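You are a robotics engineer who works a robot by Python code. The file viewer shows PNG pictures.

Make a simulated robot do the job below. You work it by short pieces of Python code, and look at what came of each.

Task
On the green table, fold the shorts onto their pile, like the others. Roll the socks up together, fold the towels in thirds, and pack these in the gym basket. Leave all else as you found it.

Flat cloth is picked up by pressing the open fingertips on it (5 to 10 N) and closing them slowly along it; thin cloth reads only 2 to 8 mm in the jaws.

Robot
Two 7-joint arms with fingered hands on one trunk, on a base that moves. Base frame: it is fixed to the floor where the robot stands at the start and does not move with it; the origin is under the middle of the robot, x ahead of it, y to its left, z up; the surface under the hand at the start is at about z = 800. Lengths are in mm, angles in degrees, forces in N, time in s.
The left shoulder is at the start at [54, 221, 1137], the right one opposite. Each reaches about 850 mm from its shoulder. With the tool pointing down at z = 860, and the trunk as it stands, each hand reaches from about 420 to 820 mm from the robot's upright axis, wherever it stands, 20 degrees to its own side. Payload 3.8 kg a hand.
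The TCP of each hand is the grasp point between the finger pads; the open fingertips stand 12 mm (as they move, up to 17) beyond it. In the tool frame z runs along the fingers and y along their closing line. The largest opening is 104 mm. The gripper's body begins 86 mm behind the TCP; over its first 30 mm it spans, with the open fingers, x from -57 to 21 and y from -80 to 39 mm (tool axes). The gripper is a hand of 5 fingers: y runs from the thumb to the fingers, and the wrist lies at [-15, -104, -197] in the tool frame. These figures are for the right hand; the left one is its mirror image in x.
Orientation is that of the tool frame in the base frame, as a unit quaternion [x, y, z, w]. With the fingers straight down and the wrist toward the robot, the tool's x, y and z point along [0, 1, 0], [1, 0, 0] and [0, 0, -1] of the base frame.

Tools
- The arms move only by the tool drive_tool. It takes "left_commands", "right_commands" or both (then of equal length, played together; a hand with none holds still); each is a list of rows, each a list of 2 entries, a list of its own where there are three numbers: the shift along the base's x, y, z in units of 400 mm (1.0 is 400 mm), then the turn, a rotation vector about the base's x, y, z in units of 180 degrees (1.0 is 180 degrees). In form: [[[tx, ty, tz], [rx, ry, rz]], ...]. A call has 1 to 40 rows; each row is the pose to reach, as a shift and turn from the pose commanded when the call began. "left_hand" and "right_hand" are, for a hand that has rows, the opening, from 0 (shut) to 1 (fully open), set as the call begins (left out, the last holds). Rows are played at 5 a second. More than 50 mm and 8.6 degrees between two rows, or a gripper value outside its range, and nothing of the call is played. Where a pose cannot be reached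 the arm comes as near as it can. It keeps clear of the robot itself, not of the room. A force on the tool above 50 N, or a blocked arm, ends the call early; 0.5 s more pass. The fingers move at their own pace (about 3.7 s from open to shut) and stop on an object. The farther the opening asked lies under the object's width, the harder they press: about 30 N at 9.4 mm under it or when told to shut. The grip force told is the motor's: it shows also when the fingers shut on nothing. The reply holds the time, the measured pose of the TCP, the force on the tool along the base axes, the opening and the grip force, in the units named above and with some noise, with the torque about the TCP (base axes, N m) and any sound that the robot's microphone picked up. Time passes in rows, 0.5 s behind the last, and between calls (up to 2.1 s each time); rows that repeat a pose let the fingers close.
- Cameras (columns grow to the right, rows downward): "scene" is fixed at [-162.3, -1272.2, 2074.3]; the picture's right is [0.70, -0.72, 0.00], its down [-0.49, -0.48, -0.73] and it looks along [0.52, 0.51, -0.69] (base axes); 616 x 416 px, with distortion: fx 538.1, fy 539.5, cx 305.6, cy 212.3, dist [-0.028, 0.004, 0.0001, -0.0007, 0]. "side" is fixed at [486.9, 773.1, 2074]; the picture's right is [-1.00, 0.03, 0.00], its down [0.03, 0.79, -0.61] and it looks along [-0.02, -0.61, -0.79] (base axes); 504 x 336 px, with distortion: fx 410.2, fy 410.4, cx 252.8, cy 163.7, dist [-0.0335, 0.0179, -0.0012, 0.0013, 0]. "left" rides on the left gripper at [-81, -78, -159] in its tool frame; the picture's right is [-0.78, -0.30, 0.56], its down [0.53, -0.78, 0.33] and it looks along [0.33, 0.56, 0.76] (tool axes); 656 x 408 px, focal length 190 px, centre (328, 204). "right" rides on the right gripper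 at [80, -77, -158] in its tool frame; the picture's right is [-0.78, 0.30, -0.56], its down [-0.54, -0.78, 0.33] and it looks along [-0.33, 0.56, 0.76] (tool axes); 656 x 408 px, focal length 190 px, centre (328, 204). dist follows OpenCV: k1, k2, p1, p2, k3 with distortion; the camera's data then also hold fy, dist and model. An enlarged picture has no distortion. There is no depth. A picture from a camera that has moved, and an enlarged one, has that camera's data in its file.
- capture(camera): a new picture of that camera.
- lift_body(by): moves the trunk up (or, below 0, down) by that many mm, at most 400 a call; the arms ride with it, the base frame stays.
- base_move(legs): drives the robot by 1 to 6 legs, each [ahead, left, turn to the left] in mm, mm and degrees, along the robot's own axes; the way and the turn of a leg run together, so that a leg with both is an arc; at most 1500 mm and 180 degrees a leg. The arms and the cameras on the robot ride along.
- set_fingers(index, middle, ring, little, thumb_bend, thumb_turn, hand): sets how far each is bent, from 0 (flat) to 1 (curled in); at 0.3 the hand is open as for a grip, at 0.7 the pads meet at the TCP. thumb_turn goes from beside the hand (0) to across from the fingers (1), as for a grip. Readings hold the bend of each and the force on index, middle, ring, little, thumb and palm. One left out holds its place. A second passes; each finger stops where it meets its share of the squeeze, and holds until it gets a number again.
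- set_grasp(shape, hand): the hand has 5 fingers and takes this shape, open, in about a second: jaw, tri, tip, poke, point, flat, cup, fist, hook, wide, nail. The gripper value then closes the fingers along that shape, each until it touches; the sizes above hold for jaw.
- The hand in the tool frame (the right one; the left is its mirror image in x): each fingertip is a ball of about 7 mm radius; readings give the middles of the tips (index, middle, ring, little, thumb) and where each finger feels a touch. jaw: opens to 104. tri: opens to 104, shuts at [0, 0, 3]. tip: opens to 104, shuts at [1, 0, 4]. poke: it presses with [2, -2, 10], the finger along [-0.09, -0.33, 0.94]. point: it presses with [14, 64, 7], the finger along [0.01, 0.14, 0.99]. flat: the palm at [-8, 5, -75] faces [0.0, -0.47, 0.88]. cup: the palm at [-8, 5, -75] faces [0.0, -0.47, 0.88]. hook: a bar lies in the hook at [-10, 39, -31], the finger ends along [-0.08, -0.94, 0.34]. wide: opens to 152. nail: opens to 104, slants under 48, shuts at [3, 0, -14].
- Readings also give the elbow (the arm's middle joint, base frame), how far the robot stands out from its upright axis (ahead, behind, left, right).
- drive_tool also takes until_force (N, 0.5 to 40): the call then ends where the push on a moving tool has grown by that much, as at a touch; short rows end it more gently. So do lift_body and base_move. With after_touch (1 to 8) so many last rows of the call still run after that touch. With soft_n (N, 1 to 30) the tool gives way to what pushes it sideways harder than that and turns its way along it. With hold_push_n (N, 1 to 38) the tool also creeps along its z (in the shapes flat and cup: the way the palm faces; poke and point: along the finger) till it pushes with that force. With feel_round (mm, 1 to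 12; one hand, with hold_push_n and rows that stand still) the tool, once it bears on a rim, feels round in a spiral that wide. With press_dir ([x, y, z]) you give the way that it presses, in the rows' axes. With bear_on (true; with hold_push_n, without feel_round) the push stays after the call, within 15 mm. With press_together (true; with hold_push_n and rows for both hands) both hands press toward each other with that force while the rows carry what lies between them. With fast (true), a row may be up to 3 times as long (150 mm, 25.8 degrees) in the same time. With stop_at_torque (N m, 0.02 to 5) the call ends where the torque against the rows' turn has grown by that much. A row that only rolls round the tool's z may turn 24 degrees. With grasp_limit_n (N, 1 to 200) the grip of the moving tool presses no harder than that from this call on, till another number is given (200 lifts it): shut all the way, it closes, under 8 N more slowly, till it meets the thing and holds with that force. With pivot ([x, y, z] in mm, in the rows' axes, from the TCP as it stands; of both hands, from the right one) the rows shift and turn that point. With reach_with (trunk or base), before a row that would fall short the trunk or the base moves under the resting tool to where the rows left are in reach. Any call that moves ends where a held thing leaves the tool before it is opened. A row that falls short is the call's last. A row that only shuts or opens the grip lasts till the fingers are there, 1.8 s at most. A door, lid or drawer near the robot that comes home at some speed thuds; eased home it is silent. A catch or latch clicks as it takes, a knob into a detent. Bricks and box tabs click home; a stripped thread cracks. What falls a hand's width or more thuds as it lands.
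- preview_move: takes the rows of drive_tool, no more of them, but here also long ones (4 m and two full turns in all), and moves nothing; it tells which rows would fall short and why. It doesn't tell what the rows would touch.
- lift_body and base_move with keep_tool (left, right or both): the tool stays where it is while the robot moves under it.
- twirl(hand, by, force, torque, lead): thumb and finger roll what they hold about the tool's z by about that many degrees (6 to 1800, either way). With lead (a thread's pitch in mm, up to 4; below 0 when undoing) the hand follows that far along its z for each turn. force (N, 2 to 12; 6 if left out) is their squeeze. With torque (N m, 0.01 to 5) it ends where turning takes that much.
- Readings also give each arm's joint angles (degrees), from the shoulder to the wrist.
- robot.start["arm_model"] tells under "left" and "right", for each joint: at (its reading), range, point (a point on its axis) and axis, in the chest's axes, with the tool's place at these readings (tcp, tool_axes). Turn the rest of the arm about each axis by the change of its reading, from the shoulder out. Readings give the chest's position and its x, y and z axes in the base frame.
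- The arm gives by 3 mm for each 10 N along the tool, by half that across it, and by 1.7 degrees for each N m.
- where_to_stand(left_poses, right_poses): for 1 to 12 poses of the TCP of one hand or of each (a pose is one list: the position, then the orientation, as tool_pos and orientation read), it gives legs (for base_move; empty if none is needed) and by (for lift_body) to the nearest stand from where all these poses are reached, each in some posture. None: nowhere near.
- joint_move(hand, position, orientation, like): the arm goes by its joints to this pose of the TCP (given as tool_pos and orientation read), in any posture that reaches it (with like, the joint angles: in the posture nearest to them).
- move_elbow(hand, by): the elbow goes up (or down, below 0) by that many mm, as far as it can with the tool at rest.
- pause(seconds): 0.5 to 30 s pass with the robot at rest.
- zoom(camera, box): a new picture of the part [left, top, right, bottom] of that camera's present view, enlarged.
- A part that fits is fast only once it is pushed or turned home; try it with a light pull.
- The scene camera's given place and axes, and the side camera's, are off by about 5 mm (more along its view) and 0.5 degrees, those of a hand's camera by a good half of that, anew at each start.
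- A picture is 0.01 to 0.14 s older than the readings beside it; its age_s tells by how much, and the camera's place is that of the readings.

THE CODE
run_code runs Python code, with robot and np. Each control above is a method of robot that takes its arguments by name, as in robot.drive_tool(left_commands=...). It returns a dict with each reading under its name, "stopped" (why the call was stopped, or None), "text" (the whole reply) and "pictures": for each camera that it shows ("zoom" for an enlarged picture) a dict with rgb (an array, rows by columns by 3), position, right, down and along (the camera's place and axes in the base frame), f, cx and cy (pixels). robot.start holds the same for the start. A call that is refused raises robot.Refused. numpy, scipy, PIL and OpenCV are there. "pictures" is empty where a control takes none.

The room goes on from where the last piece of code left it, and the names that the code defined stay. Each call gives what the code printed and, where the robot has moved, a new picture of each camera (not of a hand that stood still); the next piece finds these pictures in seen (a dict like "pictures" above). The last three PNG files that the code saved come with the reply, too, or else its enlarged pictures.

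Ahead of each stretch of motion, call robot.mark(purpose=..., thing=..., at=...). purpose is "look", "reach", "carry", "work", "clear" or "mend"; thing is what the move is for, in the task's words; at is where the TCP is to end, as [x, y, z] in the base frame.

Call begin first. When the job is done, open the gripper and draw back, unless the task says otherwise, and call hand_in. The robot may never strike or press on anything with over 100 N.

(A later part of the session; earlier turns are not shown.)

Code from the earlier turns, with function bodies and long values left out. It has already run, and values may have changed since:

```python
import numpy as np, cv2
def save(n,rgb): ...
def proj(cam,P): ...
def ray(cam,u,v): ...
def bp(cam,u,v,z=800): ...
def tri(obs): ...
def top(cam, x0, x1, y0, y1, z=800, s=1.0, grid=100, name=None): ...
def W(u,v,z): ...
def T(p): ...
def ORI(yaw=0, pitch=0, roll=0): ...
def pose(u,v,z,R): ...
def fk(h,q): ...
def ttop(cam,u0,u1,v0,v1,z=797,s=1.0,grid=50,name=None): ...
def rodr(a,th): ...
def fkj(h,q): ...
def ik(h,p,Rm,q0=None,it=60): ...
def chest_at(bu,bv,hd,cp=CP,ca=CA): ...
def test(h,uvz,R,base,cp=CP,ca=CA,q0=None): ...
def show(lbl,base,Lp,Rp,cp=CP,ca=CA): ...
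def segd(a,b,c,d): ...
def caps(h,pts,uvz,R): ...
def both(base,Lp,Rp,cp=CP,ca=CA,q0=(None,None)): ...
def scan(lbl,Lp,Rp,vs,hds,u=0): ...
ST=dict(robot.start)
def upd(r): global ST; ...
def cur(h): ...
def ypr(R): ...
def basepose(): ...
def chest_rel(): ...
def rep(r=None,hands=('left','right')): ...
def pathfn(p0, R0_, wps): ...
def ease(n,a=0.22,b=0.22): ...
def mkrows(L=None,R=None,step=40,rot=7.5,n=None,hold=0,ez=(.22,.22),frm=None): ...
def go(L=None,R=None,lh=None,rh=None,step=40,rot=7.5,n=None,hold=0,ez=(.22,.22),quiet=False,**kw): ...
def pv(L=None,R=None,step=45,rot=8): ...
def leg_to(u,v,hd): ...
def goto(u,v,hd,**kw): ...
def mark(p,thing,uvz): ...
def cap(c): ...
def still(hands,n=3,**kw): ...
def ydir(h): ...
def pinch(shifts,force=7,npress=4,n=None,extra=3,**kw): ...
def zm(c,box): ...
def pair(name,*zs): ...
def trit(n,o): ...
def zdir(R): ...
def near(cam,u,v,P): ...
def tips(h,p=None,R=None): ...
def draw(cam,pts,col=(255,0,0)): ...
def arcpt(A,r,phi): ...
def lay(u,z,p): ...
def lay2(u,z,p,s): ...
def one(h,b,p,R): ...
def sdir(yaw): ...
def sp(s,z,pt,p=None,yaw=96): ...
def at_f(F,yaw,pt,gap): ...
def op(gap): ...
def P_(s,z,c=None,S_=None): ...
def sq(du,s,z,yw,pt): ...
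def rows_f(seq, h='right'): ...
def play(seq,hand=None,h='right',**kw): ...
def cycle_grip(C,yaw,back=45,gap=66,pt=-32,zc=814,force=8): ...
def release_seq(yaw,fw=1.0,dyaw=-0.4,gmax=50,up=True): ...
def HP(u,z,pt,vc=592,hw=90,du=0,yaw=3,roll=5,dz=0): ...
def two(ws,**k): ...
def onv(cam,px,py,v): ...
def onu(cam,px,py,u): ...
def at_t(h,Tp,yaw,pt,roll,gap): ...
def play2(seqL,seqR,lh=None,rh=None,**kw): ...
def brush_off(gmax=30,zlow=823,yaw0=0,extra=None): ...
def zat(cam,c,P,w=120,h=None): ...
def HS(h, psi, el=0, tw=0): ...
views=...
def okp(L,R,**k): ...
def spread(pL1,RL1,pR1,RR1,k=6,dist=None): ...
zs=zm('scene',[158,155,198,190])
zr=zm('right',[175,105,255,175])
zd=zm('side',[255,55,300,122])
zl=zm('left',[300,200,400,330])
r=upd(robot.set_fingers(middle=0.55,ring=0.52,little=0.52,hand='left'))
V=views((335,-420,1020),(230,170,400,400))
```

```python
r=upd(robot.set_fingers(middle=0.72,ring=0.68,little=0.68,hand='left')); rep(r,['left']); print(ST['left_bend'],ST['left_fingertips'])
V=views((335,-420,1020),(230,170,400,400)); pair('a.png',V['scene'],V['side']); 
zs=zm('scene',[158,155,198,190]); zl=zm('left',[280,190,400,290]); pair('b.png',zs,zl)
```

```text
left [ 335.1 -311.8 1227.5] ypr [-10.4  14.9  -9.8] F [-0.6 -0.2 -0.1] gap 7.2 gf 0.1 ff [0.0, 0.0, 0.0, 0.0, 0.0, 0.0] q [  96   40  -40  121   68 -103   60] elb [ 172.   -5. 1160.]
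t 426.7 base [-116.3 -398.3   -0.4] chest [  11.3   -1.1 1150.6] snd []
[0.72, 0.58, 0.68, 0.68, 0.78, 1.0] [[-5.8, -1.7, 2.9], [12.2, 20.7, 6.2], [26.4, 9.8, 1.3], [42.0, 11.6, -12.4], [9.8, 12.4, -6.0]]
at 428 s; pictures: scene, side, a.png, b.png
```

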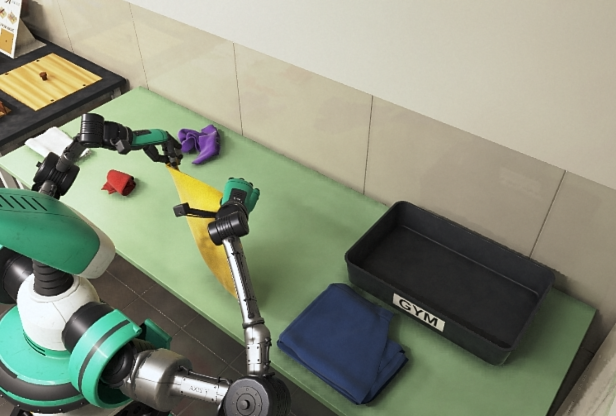

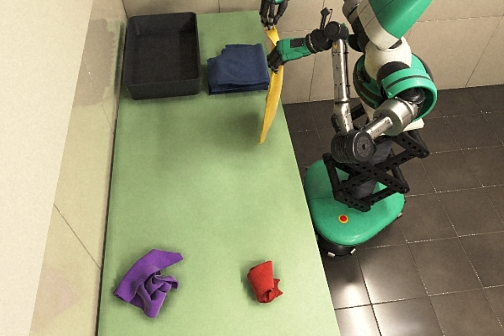

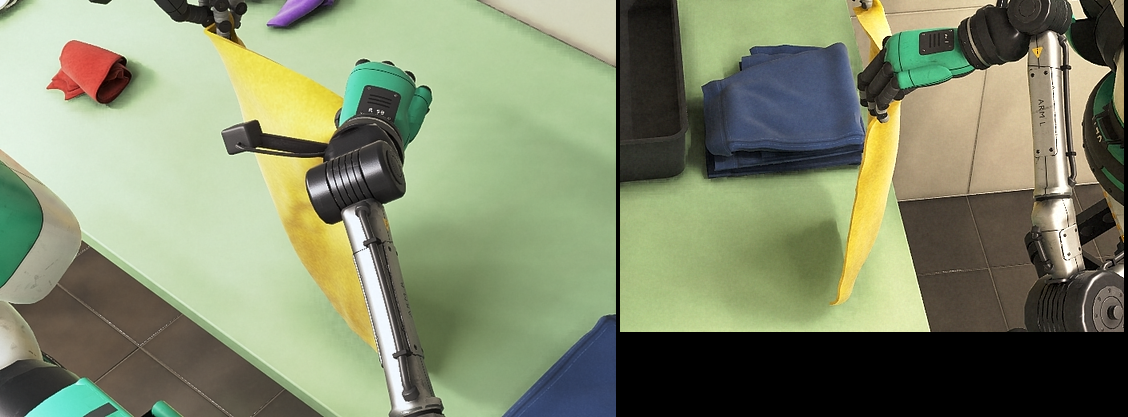

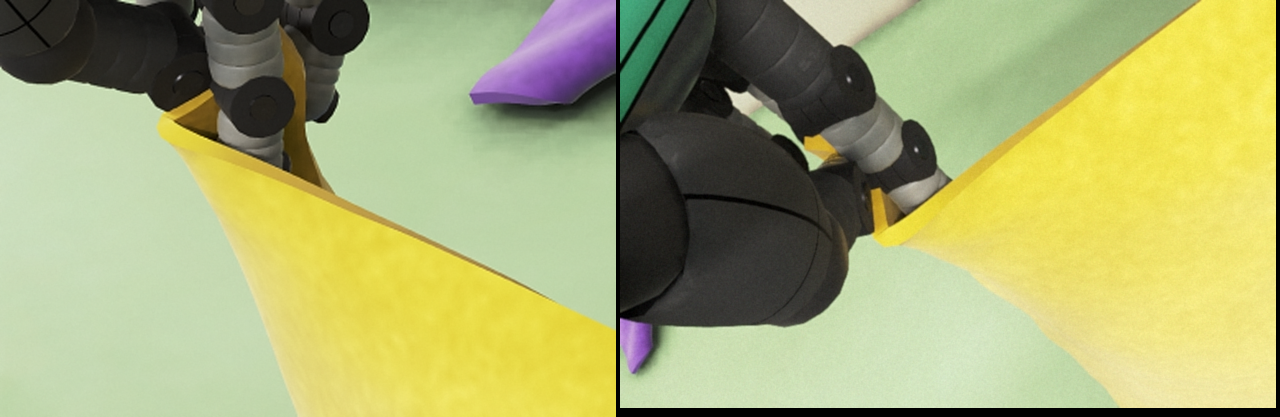

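```python
V=views((345,-420,900),(200,130,260,260)); pair('a.png',V['scene'],V['side']); pair('b.png',V['right'],V['left'])
```

```text
at 428 s; pictures: a.png, b.png
```

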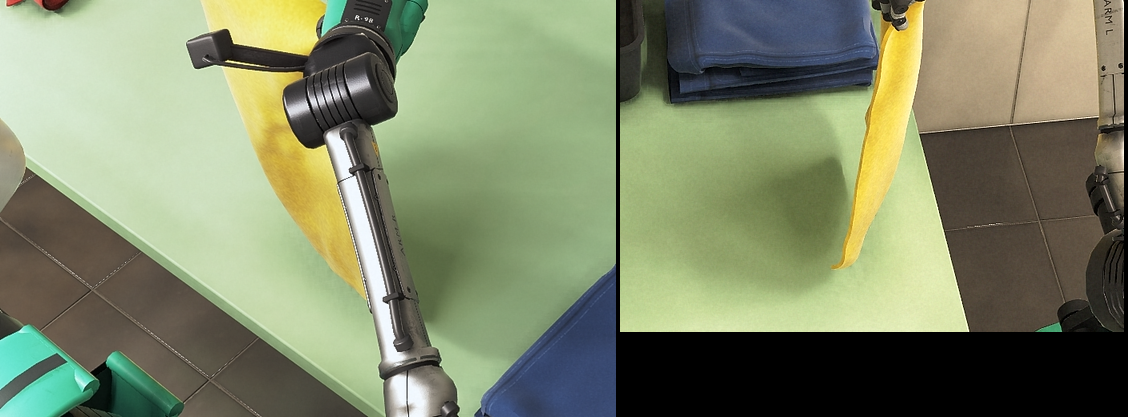

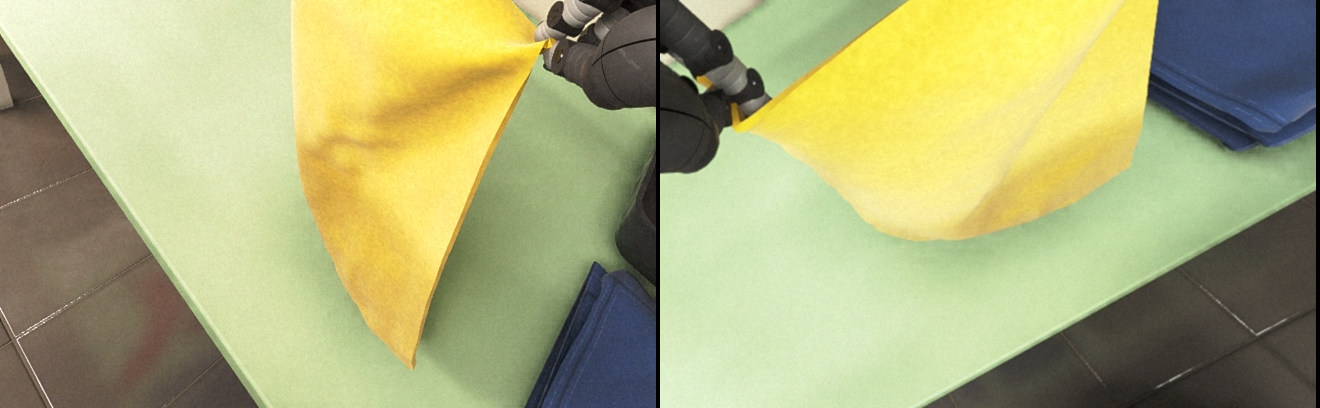

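```python
Vr,Vs,Vd,Vl=V['right'],V['scene'],V['side'],V['left']
trit('Rb',[(Vr,413,368),(Vl,470,168)]); print([onv(Vd,213,269,v) for v in (-280,-300,-320,-340)],[onv(Vd,228,262,v) for v in (-280,-300,-320,-340)])
print([onv(Vr,413,368,v) for v in (-530,-545,-560)],[T(bp(Vr,413,368,z)) for z in (800,820,840)],[T(bp(Vl,470,168,z)) for z in (800,820,840)])
```

```text
Rb [ 328.3 -553.2  870.3] [array([-8.7,  8.1]), array([-5.5, -7.8])]
[array([ 413.7, -280. ,  892.8]), array([ 410.8, -300. ,  869.3]), array([ 408. , -320. ,  845.8]), array([ 405.1, -340. ,  822.2])] [array([ 397. , -280. ,  902.2]), array([ 393.8, -300. ,  878.9]), array([ 390.6, -320. ,  855.5]), array([ 387.4, -340. ,  832.2])]
[array([ 1138.5,  -530. , -1615.7]), array([ 656.1, -545. , -121. ]), array([ 173.7, -560. , 1373.8])] [array([ 358.9, -554.2,  800. ]), array([ 352.4, -554.4,  820. ]), array([ 346. , -554.6,  840. ])] [array([ 336. , -578.8,  800. ]), array([ 331.6, -570.7,  820. ]), array([ 327.3, -562.6,  840. ])]
at 428 s; pictures: none, as the robot has not moved
```

```python
def YP(u,z,pl=12,pr=28,vl=-312,vr=-526,du=0): return (np.array([u-du,vl,z],float),ORI(-10,pl,-10)),(np.array([u+du,vr,z],float),ORI(32,pr,15))
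P=[YP(295,1226,8,22,du=4),YP(272,1208,5,18,du=8)]; L1=[p[0] for p in P]; R1=[p[1] for p in P]
P=[YP(330,1186,6,20,du=7),YP(400,1160,9,24,du=4),YP(452,1105,12,28)]; L2=[p[0] for p in P]; R2=[p[1] for p in P]
t=okp(L1+L2,R1+R2,step=20); print(t)
if 'every row' in t:
    mark('work','yellow towel',R2[-1][0])
    go(L1+L2,R1+R2,step=20,ez=(.25,.15))
    V=views((370,-420,860),(200,130,260,260)); pair('a.png',V['scene'],V['side']); pair('b.png',V['right'],V['left'])
```

```text
every row is in reach
left [ 452.4 -312.1 1104.7] ypr [ -9.9  11.8 -10.3] F [0.  0.3 0.3] gap 8.0 gf 0.1 ff [0.0, 0.1, 0.0, 0.0, 0.1, 0.0] q [ 92  46 -61 109  60 -77  55] elb [ 160.   11. 1134.]
right [ 452.4 -525.9 1104.3] ypr [32.1 27.8 15.1] F [-0.4  0.7  0.1] gap 0.0 gf 30.0 ff [0.0, 0.0, 0.0, 0.0, 0.1, 0.0] q [115  66 -96 112  88 -31  29] elb [  72. -877. 1183.]
t 433.1 base [-116.3 -398.3   -0.4] chest [  11.6   -1.1 1150.1] snd []
at 434 s; pictures: scene, right, left, side, a.png, b.png
```

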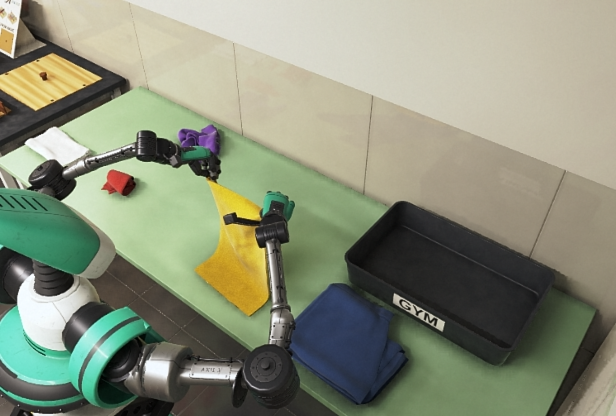

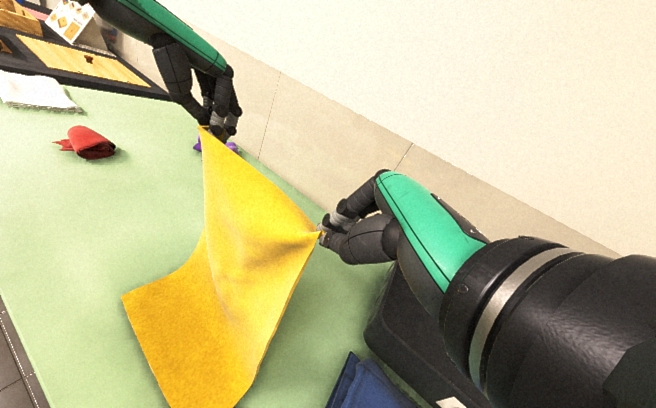

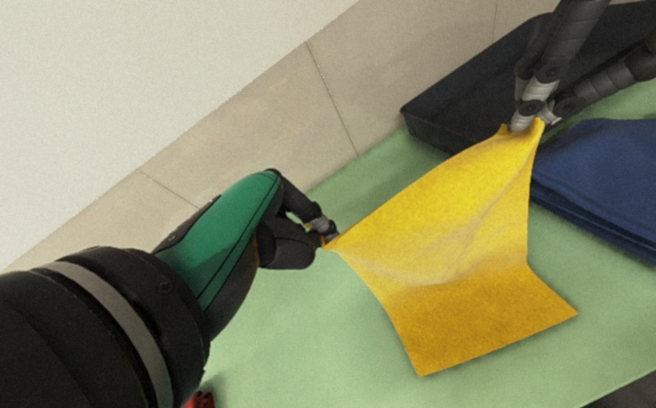

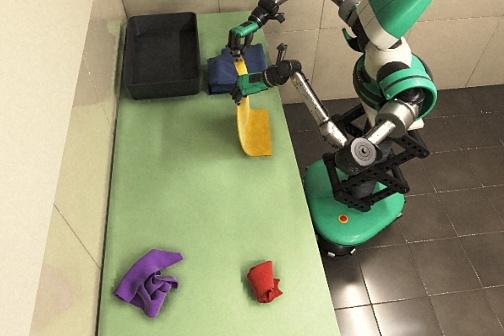

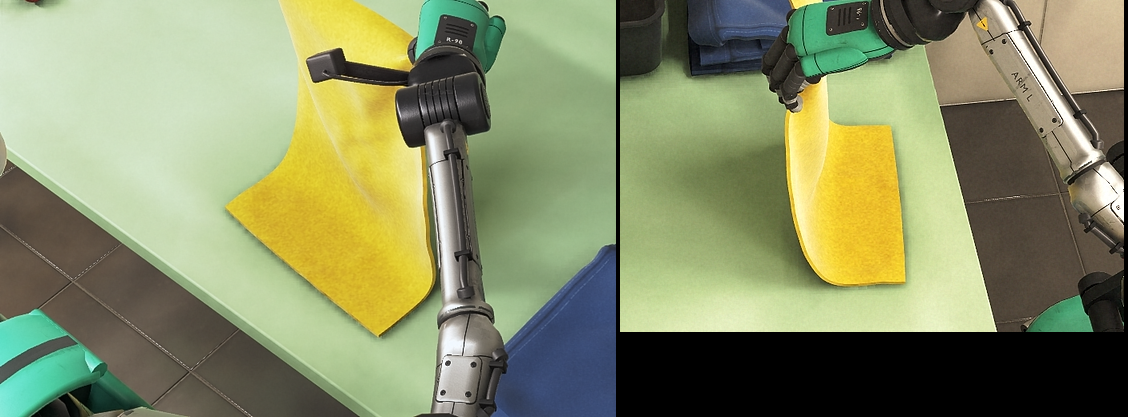

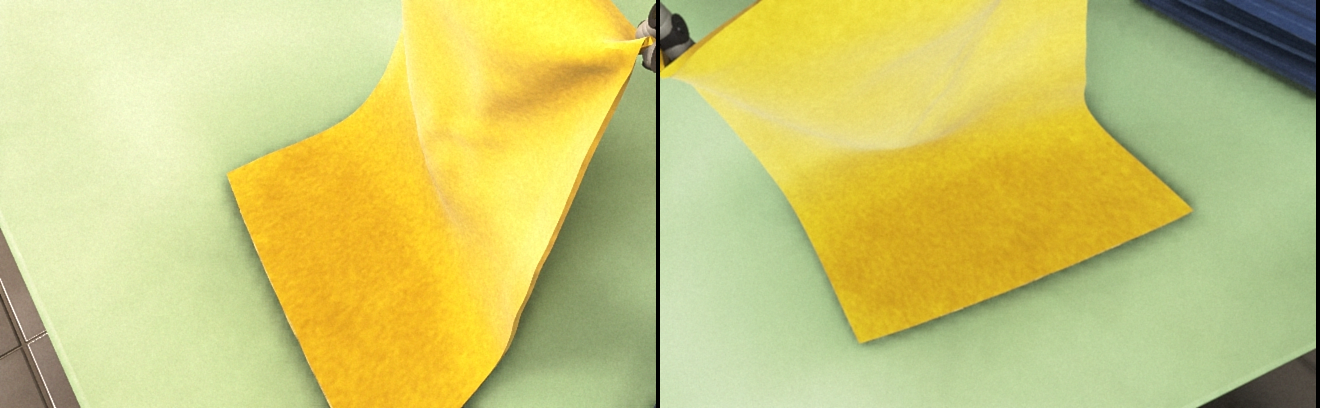

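```python
Vr,Vs,Vd,Vl=V['right'],V['scene'],V['side'],V['left']
print([T(bp(Vd,*p,803)) for p in ((285,282),(271,126))],[T(bp(Vs,*p,803)) for p in ((225,207),(380,335))],[T(bp(Vl,*p,803)) for p in ((203,343),(531,210))],T(bp(Vr,228,176,803)))
for bu in (-30,-10,10):
    print(bu,[both((bu,-398,0),*YP(u,z,pl,25)) for u,z,pl in ((560,1105,12),(735,822,8),(750,822,12))])
```

```text
[array([ 351.4, -287. ,  803. ]), array([ 329.2, -543.1,  803. ])] [array([ 343.8, -302.8,  803. ]), array([ 326.5, -554.9,  803. ])] [array([ 342.1, -286.4,  803. ]), array([ 323.6, -538.7,  803. ])] [ 360.8 -291.6  803. ]
-30 [(38, 39, 163), (30, 24, 165), None]
-10 [(35, 34, 163), (35, 41, 165), (34, 30, 163)]
10 [(31, 29, 163), (38, 47, 165), (38, 43, 163)]
at 434 s; pictures: none, as the robot has not moved
```

```python
mark('work','yellow towel',(727,-552,822))
r=goto(-6,-412,0)
P=[YP(612,1000,12,26,-333,-546,-5),YP(680,895,11,25,-338,-551,-8),YP(733,823,10,22,-341,-555,-10)]; L2=[p[0] for p in P]; R2=[p[1] for p in P]
t=okp(L2,R2,step=24); print(t)
if 'every row' in t:
    go(L2,R2,step=24,ez=(.15,.3))
    V=views((600,-440,810),(220,170,400,400)); pair('a.png',V['scene'],V['side']); pair('b.png',V['right'],V['left'])
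```

```text
left [ 567.9 -322.5 1104.3] ypr [ -9.4  11.8 -10.4] F [-0.3  0.4 -0.5] gap 8.0 gf 0.0 ff [0.0, 0.0, 0.1, 0.1, 0.0, 0.0] q [ 92  46 -61 109  60 -77  55] elb [ 272.   -2. 1134.]
right [ 569.5 -535.8 1103.9] ypr [32.5 27.8 15.1] F [-0.1  0.6  0. ] gap 0.0 gf 30.3 ff [0.0, 0.0, 0.0, 0.1, 0.0, 0.0] q [115  66 -96 112  88 -31  30] elb [ 191. -889. 1183.]
t 435.7 base [  -3.3 -415.9    0.2] chest [  15.2    2.3 1150.1] snd []
every row is in reach
left [ 741.3 -341.7  823.1] ypr [-10.3  10.4 -10.1] F [-0.2 -0.1  0.1] gap 8.0 gf 0.0 ff [0.0, 0.0, 0.1, 0.0, 0.0, 0.1] q [ 75  17 -72  49  53 -37  31] elb [ 318. -134. 1041.]
right [ 721.8 -555.   823.3] ypr [31.8 22.  15.1] F [-0.3  0.6  0.2] gap 0.0 gf 30.0 ff [0.0, 0.0, 0.0, 0.0, 0.0, 0.0] q [ 74  31 -77  50 121 -27 -38] elb [ 294. -762. 1041.]
t 439.6 base [  -3.6 -415.9    0.2] chest [  14.4    2.6 1150.1] snd []
at 440 s; pictures: scene, right, left, side, a.png, b.png
```

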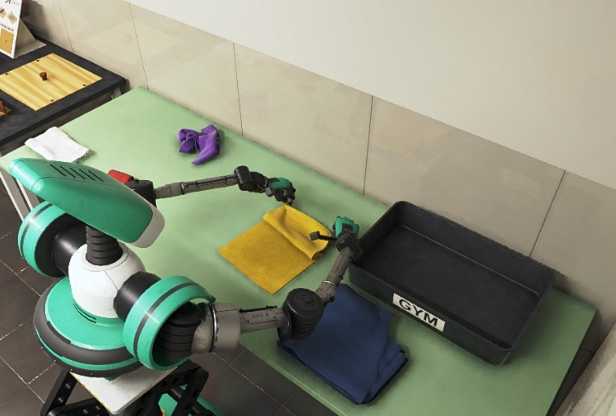

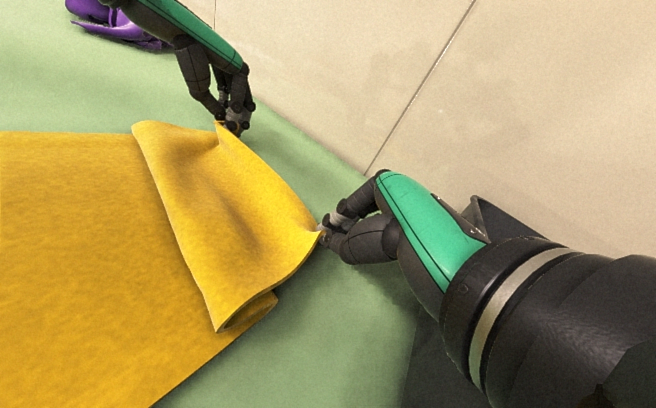

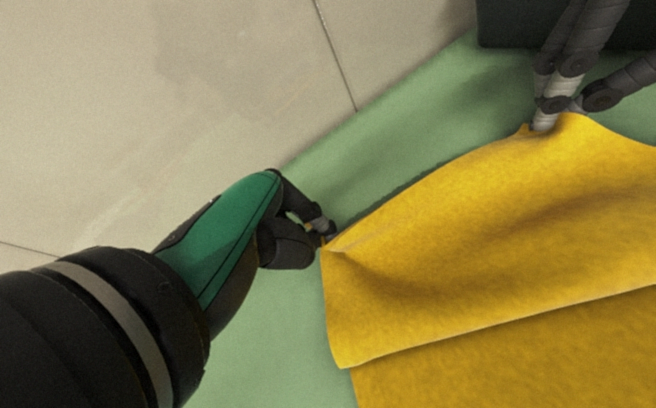

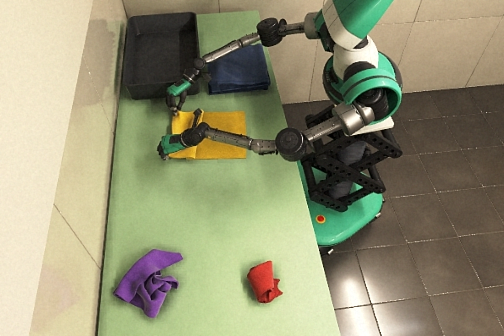

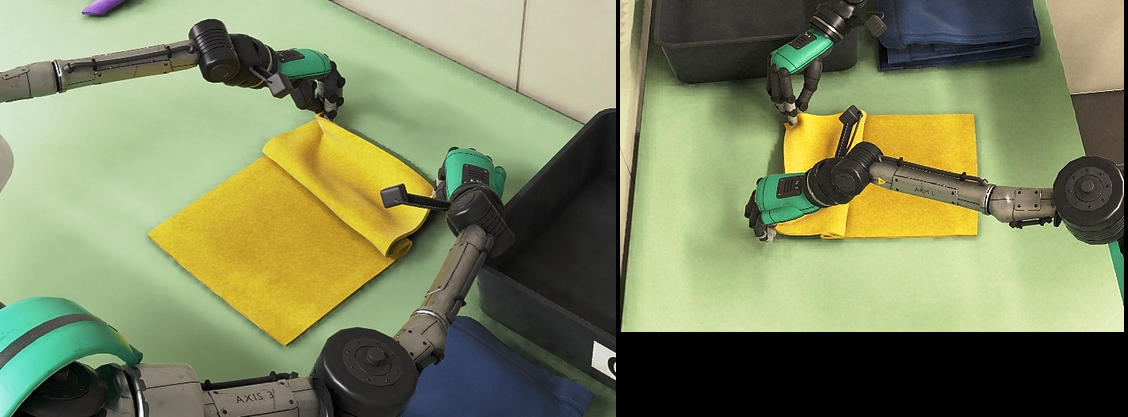

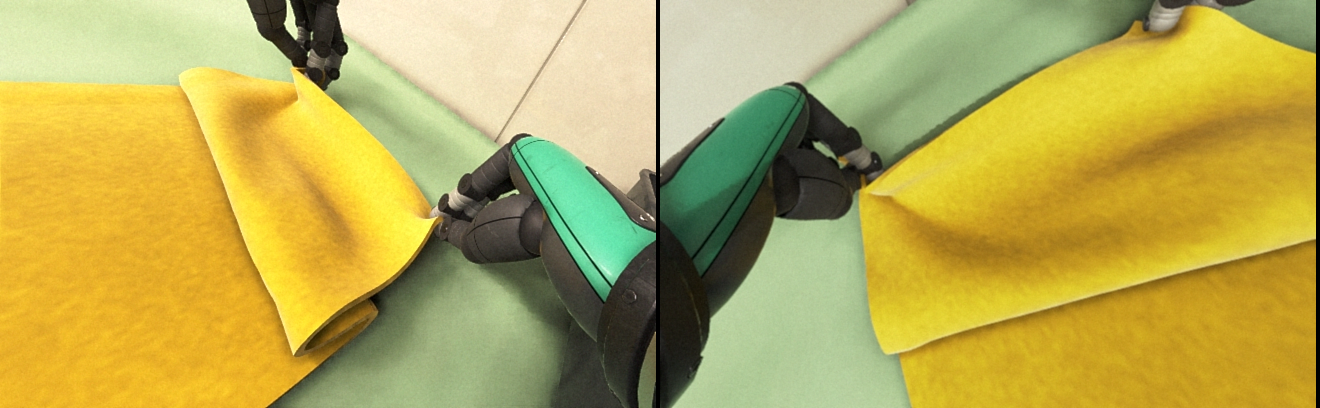

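```python
Vr,Vs,Vd,Vl=V['right'],V['scene'],V['side'],V['left']
print([T(bp(Vd,*p,803)) for p in ((358,235),(354,114))],[T(bp(Vs,*p,803)) for p in ((148,235),(286,345))])
print('pleat',[T(bp(Vd,*p,812)) for p in ((223,237),(245,112))],[T(bp(Vs,*p,812)) for p in ((262,152),(386,257))])
t1=ttop(Vd,350,800,-620,-250,803,1.4); t2=ttop(Vs,350,800,-620,-250,803,1.4); pair('a.png',t1,t2)
```

```text
[array([ 452.7, -287.1,  803. ]), array([ 428.7, -545.4,  803. ])] [array([ 444.7, -304.4,  803. ]), array([ 423.9, -554.9,  803. ])]
pleat [array([ 656.3, -302.2,  812. ]), array([ 609. , -564.3,  812. ])] [array([ 639.9, -321.7,  812. ]), array([ 598.1, -565.7,  812. ])]
at 440 s; pictures: a.png
```

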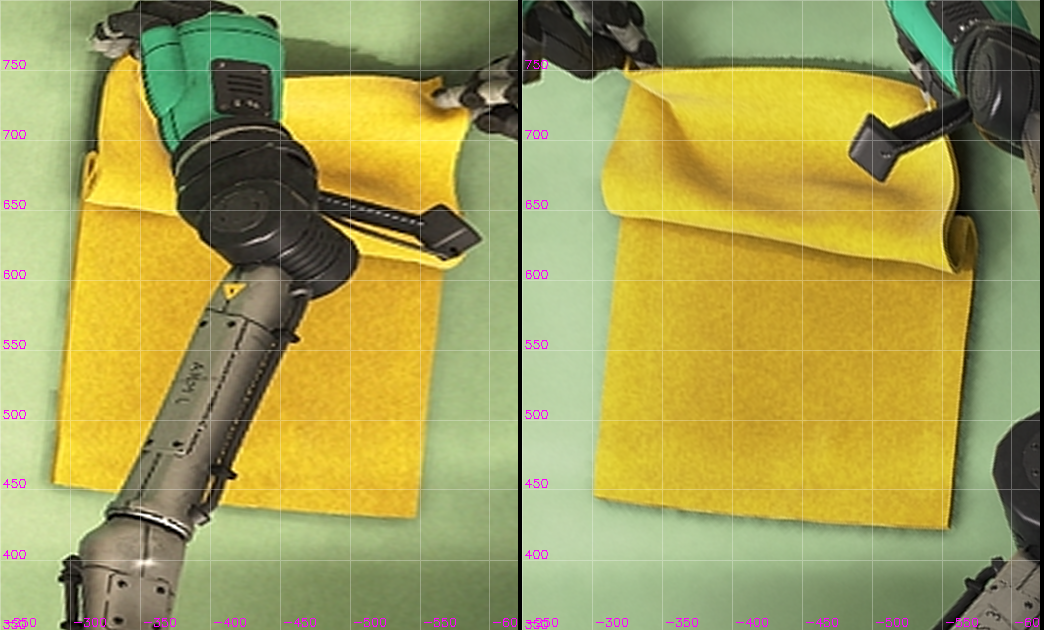

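```python
pl,Rl=cur('left'); pr,Rr=cur('right')
mark('clear','yellow towel',pr+[0,0,45])
go([(pl+[1,0,4],Rl,.6),(pl+[0,0,40],Rl,1)],[(pr+[1,0,4],Rr,.6),(pr+[0,0,40],Rr,1)],lh=op(47),rh=op(47),n=10,ez=(0,0),quiet=True)
def HQ(u,v,z,pt,hd=0,hw=90,yaw=3,roll=5,dz=0):
    n=np.array([-np.sin(np.radians(hd)),np.cos(np.radians(hd)),0]); c=np.array([u,v,z],float)
    return (c+hw*n+[0,0,dz],ORI(hd-yaw,pt,-roll)),(c-hw*n-[0,0,dz],ORI(hd+yaw,pt,roll))
def twoq(ws,**k):
    P=[HQ(*w,**k) for w in ws]; return [p[0] for p in P],[p[1] for p in P]
L,R=twoq([(571,-430,850,1,-5)])
L=[(pl+[-50,0,62],ORI(-10,8,-8))]+L; R=[(pr+[-50,8,62],ORI(20,15,11))]+R
t=okp(L,R); print(t)
mark('reach','yellow towel',R[-1][0])
if 'every row' in t: go(L,R,step=30,rot=6.5)
cl=cap('left'); cr=cap('right'); sd=cap('side')
t1=ttop(cl,400,800,-620,-250,803,1.3); t2=ttop(cr,400,800,-620,-250,803,1.3); pair('b.png',t1,t2)
```

```text
every row is in reach
left [ 579.1 -340.2  850.1] ypr [-7.8  0.8 -4.8] F [-0.3  0.6  0.2] gap 46.4 gf 0.1 ff [0.0, 0.0, 0.0, 0.0, 0.0, 0.0] q [ 74  39 -76  98  43 -64  58] elb [ 277.  -32. 1050.]
right [ 562.2 -519.4  850.6] ypr [-1.7  1.1  4.9] F [0.1 0.5 0.2] gap 47.6 gf 0.0 ff [0.1, 0.0, 0.0, 0.0, 0.1, 0.0] q [ 101   43 -110  105   48  -57   84] elb [ 284. -811. 1146.]
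t 445.6 base [  -3.6 -415.9    0.2] chest [  14.4    2.6 1149.8] snd []
at 446 s; pictures: scene, right, left, side, b.png
```

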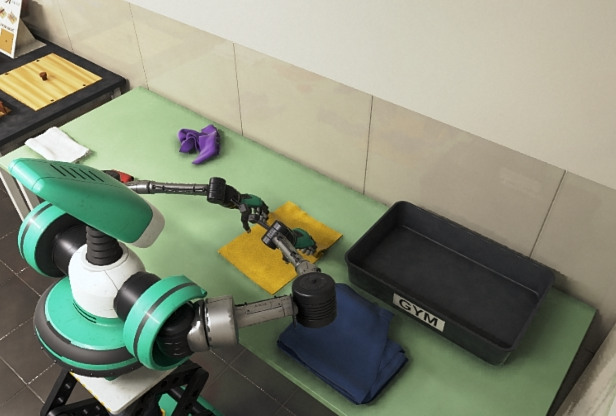

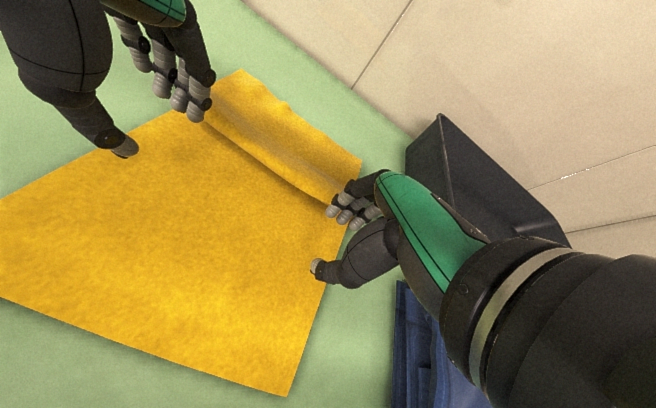

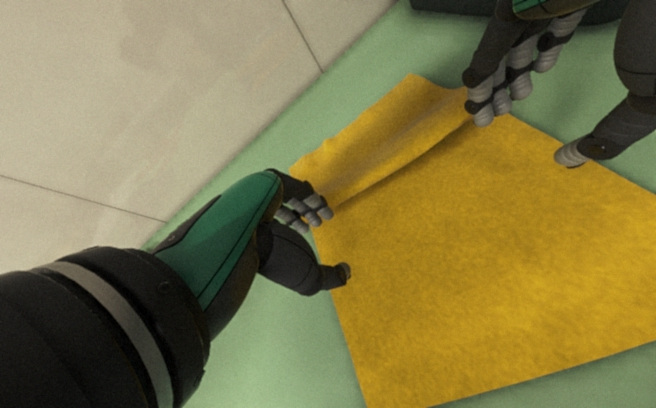

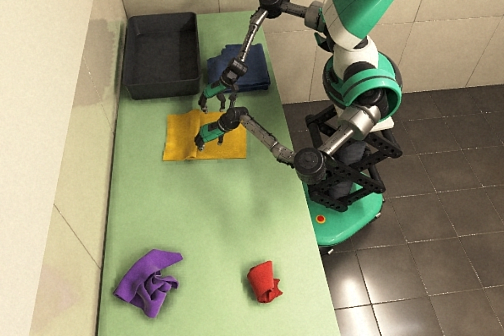

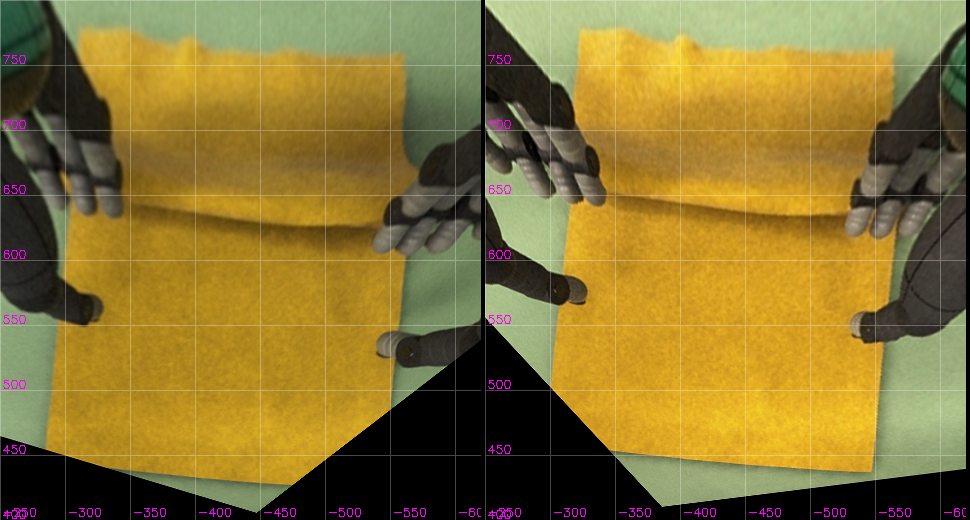

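```python
L,R=twoq([(571.5,-431,818,1,-5)],dz=0.5)
mark('work','yellow towel',R[-1][0])
go(L,R,step=14,quiet=True)
pinch({'left':[0,0,0],'right':[0,0,0]},force=7,npress=4,extra=3)
z1=zm('scene',[235,195,355,285]); sd=cap('side'); z2=zat('side',sd,(571,-431,810),110); pair('c.png',z1,z2)
cl=cap('left'); cr=cap('right')
t1=ttop(cl,400,800,-620,-250,803,1.3); t2=ttop(cr,400,800,-620,-250,803,1.3); pair('b.png',t1,t2)
```

```text
left [ 578.5 -342.9  812.4] ypr [-7.9  1.  -5.2] F [-0.5  1.4  5.6] gap 47.2 gf 0.1 ff [0.0, 0.0, 0.1, 0.0, 0.0, 0.1] q [ 70  37 -78  95  39 -60  59] elb [ 274.  -39. 1034.]
right [ 565.  -520.3  813.5] ypr [-2.1  1.3  4.8] F [-0.4 -0.9  6.5] gap 47.2 gf 0.0 ff [0.0, 0.0, 0.0, 0.0, 0.0, 0.1] q [  97   40 -112  102   43  -54   87] elb [ 290. -803. 1130.]
t 448.0 base [  -3.7 -415.9    0.2] chest [  12.6    2.6 1150.9] snd []
left [ 578.3 -343.6  813.7] ypr [-8.1  1.4 -5.3] F [ 0.3 -0.   6.7] gap 0.0 gf 30.1 ff [0.0, 0.0, 0.0, 0.0, 0.1, 0.0] q [ 70  37 -78  96  39 -60  59] elb [ 273.  -38. 1034.]
right [ 564.8 -520.   813.3] ypr [-2.1  1.4  5.2] F [-0.9 -0.8  7.6] gap 0.0 gf 29.9 ff [0.1, 0.1, 0.1, 0.0, 0.0, 0.0] q [  97   41 -112  102   43  -53   87] elb [ 288. -804. 1129.]
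t 452.5 base [  -3.6 -415.9    0.2] chest [  12.3    2.4 1150.8] snd []
at 453 s; pictures: scene, right, left, side, c.png, b.png
```

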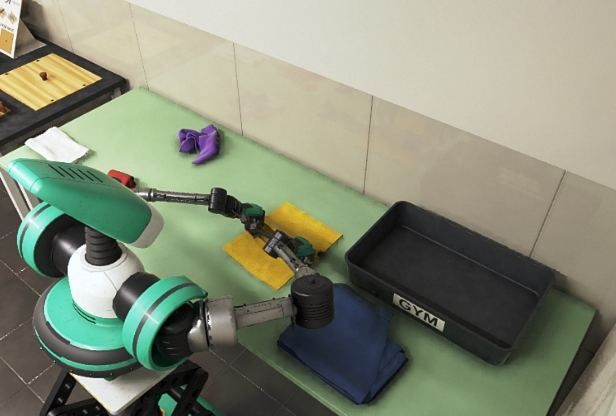

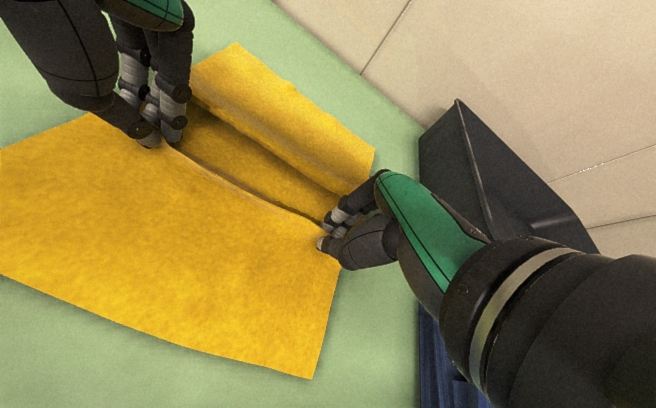

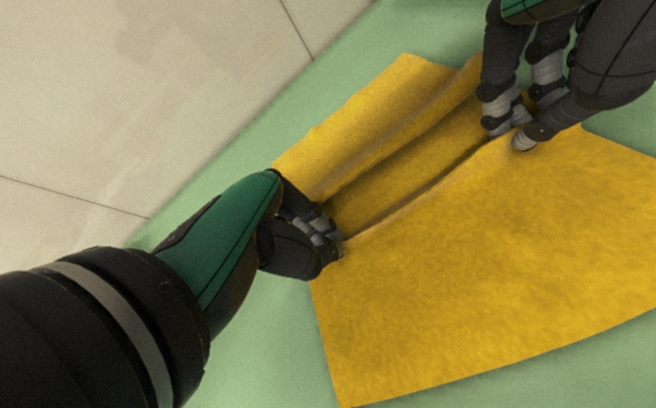

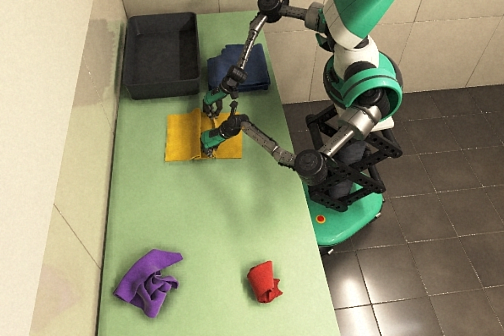

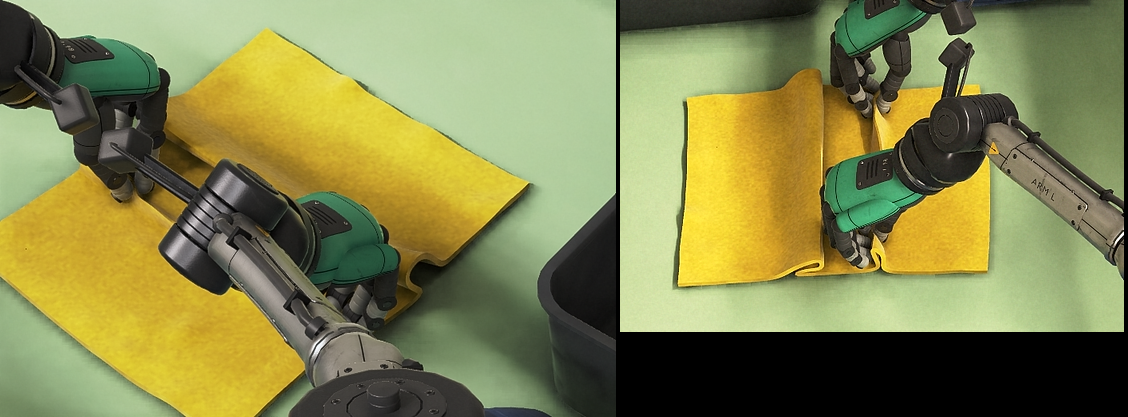

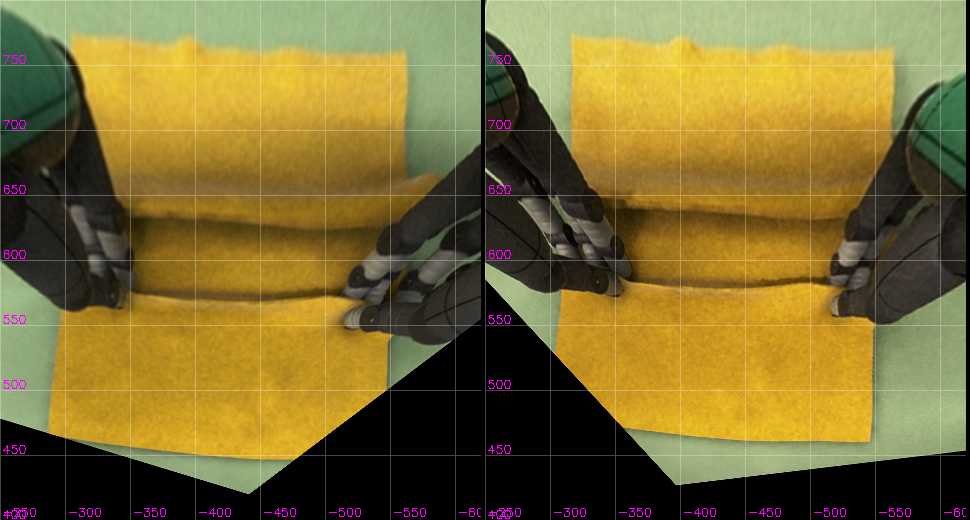

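```python
L,R=twoq([(566,-431,865,1,-5),(535,-428,975,2,-3),(500,-425,1090,2,0)],hw=89.5)
L2,R2=twoq([(570,-425,1045,2,0),(670,-425,936,3,0),(620,-425,890,15,0),(550,-425,830,45,0)])
t=okp(L+L2,R+R2); print(t)
if 'every row' in t:
    mark('work','yellow towel',R[-1][0])
    go(L,R,step=30,hold=1,ez=(.2,.35))
    V=views((505,-425,940),(170,130,330,330)); pair('a.png',V['scene'],V['side']); pair('b.png',V['right'],V['left'])
```

```text
every row is in reach
left [ 500.5 -334.2 1085.1] ypr [-3.   1.6 -4.8] F [-0.8 -0.4 -0.3] gap 0.0 gf 30.0 ff [0.0, 0.0, 0.0, 0.1, 0.1, 0.0] q [ 94  42 -62 116  63 -95  64] elb [ 286.  -18. 1139.]
right [ 500.  -514.8 1086.4] ypr [2.9 1.7 4.8] F [-0.1  1.4 -0.4] gap 0.0 gf 30.4 ff [0.0, 0.1, 0.1, 0.0, 0.1, 0.1] q [125  50 -95 117  78 -76  68] elb [ 239. -840. 1234.]
t 455.5 base [  -3.6 -415.9    0.2] chest [  14.2    2.5 1149.3] snd []
at 456 s; pictures: scene, right, left, side, a.png, b.png
```

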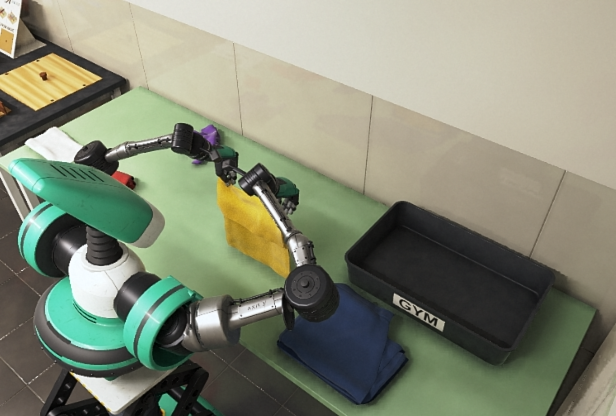

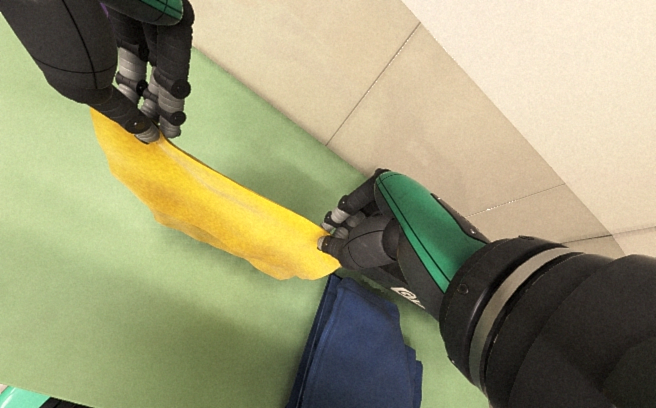

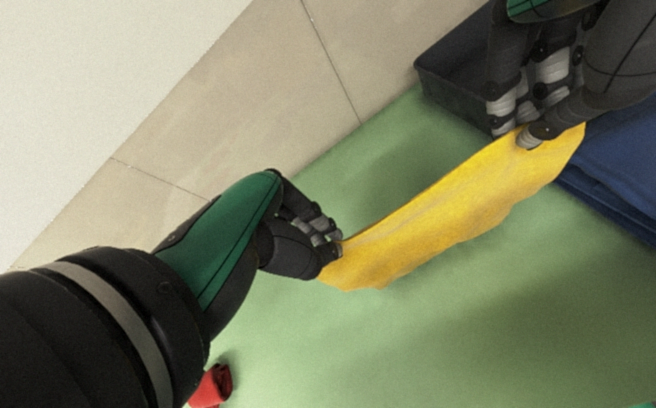

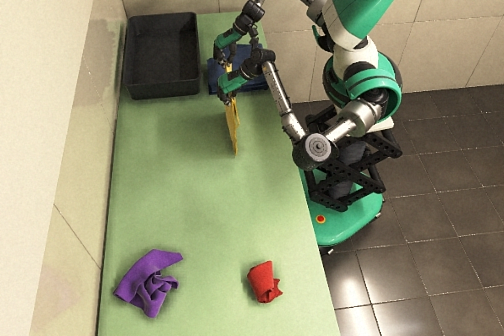

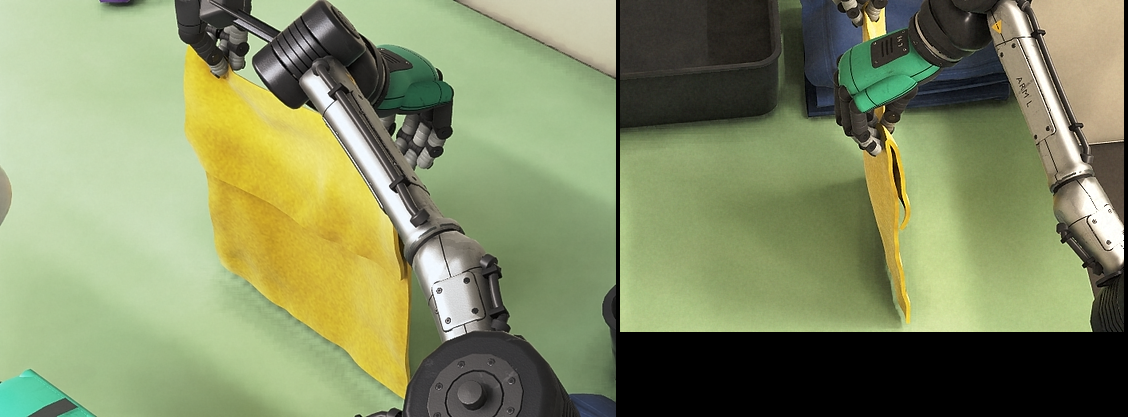

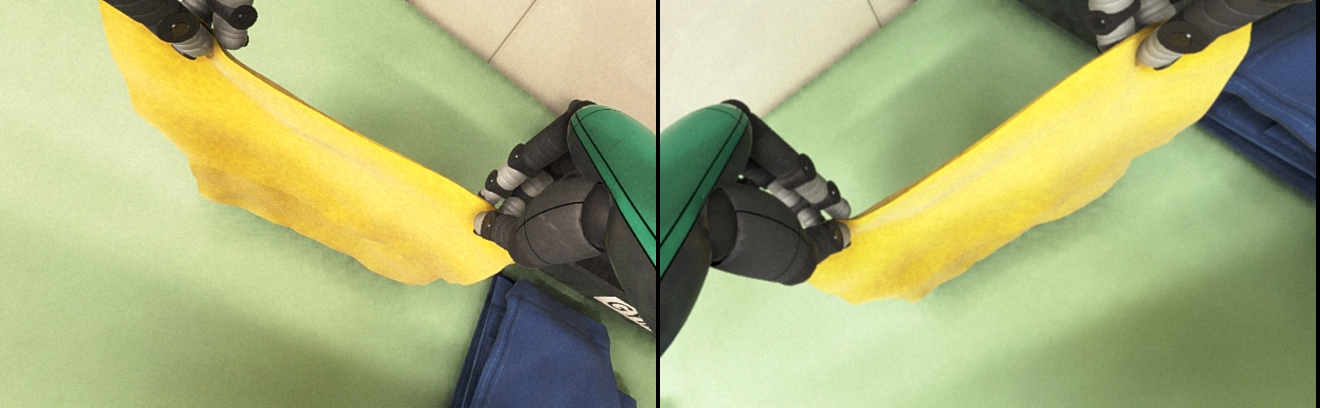

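```python
Vr,Vs,Vd,Vl=V['right'],V['scene'],V['side'],V['left']
for n,(x,y) in dict(top=(268,134),flap=(283,228),bot=(288,323)).items(): print(n,onv(Vd,x,y,-293),onv(Vd,x,y,-303))
trit('botL',[(Vd,288,323),(Vs,221,265)]); trit('flapL',[(Vd,283,228),(Vs,187,135)]);trit('topL',[(Vd,268,134),(Vs,189,47)])
for n,(x,y) in dict(flap=(402,278),bot=(406,398)).items(): print(n,onv(Vs,x,y,-565))
```

```text
top [ 495.3 -293.  1114.8] [ 494.7 -303.  1105.4]
flap [ 484.7 -293.   977.5] [ 483.9 -303.   966.7]
bot [ 483.8 -293.   816.6] [ 483.1 -303.   804.2]
botL [ 486.  -306.9  801.9] [array([-2.8, -1.1]), array([-3.2,  1.7])]
flapL [ 483.3 -295.3  974.1] [array([1. , 0.5]), array([ 1.1, -0.8])]
topL [ 488.8 -315.8 1089.4] [array([5.1, 2.4]), array([ 5.5, -3.6])]
flap [ 470.5 -565.   974.2]
bot [ 469.2 -565.   815.4]
at 456 s; pictures: none, as the robot has not moved
```

```python
L,R=twoq([(527,-425,1073,2,0),(565,-425,1049,2,0),(612,-425,992,2,0),(657,-425,933,2,0)],hw=90.3)
t=okp(L,R,step=22); print(t)
if 'every row' in t:
    mark('work','yellow towel',R[-1][0])
    go(L,R,step=22)
    V=views((600,-425,850),(170,110,400,400)); pair('a.png',V['scene'],V['side'])
    cl=cap('left'); cr=cap('right')
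    t1=ttop(cl,430,750,-620,-250,803,1.3); t2=ttop(cr,430,750,-620,-250,803,1.3); t3=ttop(V['side'],430,750,-620,-250,803,1.3); pair('b.png',t1,t2,t3)
```

```text
every row is in reach
left [ 657.5 -335.4  932.8] ypr [-3.2  2.  -5.1] F [-0.2 -0.5  0.5] gap 0.0 gf 29.8 ff [0.1, 0.0, 0.0, 0.0, 0.0, 0.1] q [ 82  29 -71  81  49 -68  50] elb [ 310.  -74. 1082.]
right [ 656.9 -515.4  932.4] ypr [3.1 2.  5.1] F [-0.3  1.8 -0.3] gap 0.0 gf 29.8 ff [0.0, 0.1, 0.0, 0.1, 0.0, 0.0] q [ 105   34 -103   83   67  -53   59] elb [ 306. -773. 1169.]
t 461.5 base [  -3.6 -415.9    0.2] chest [  13.7    2.4 1150.6] snd []
at 462 s; pictures: scene, right, left, side, a.png, b.png
```

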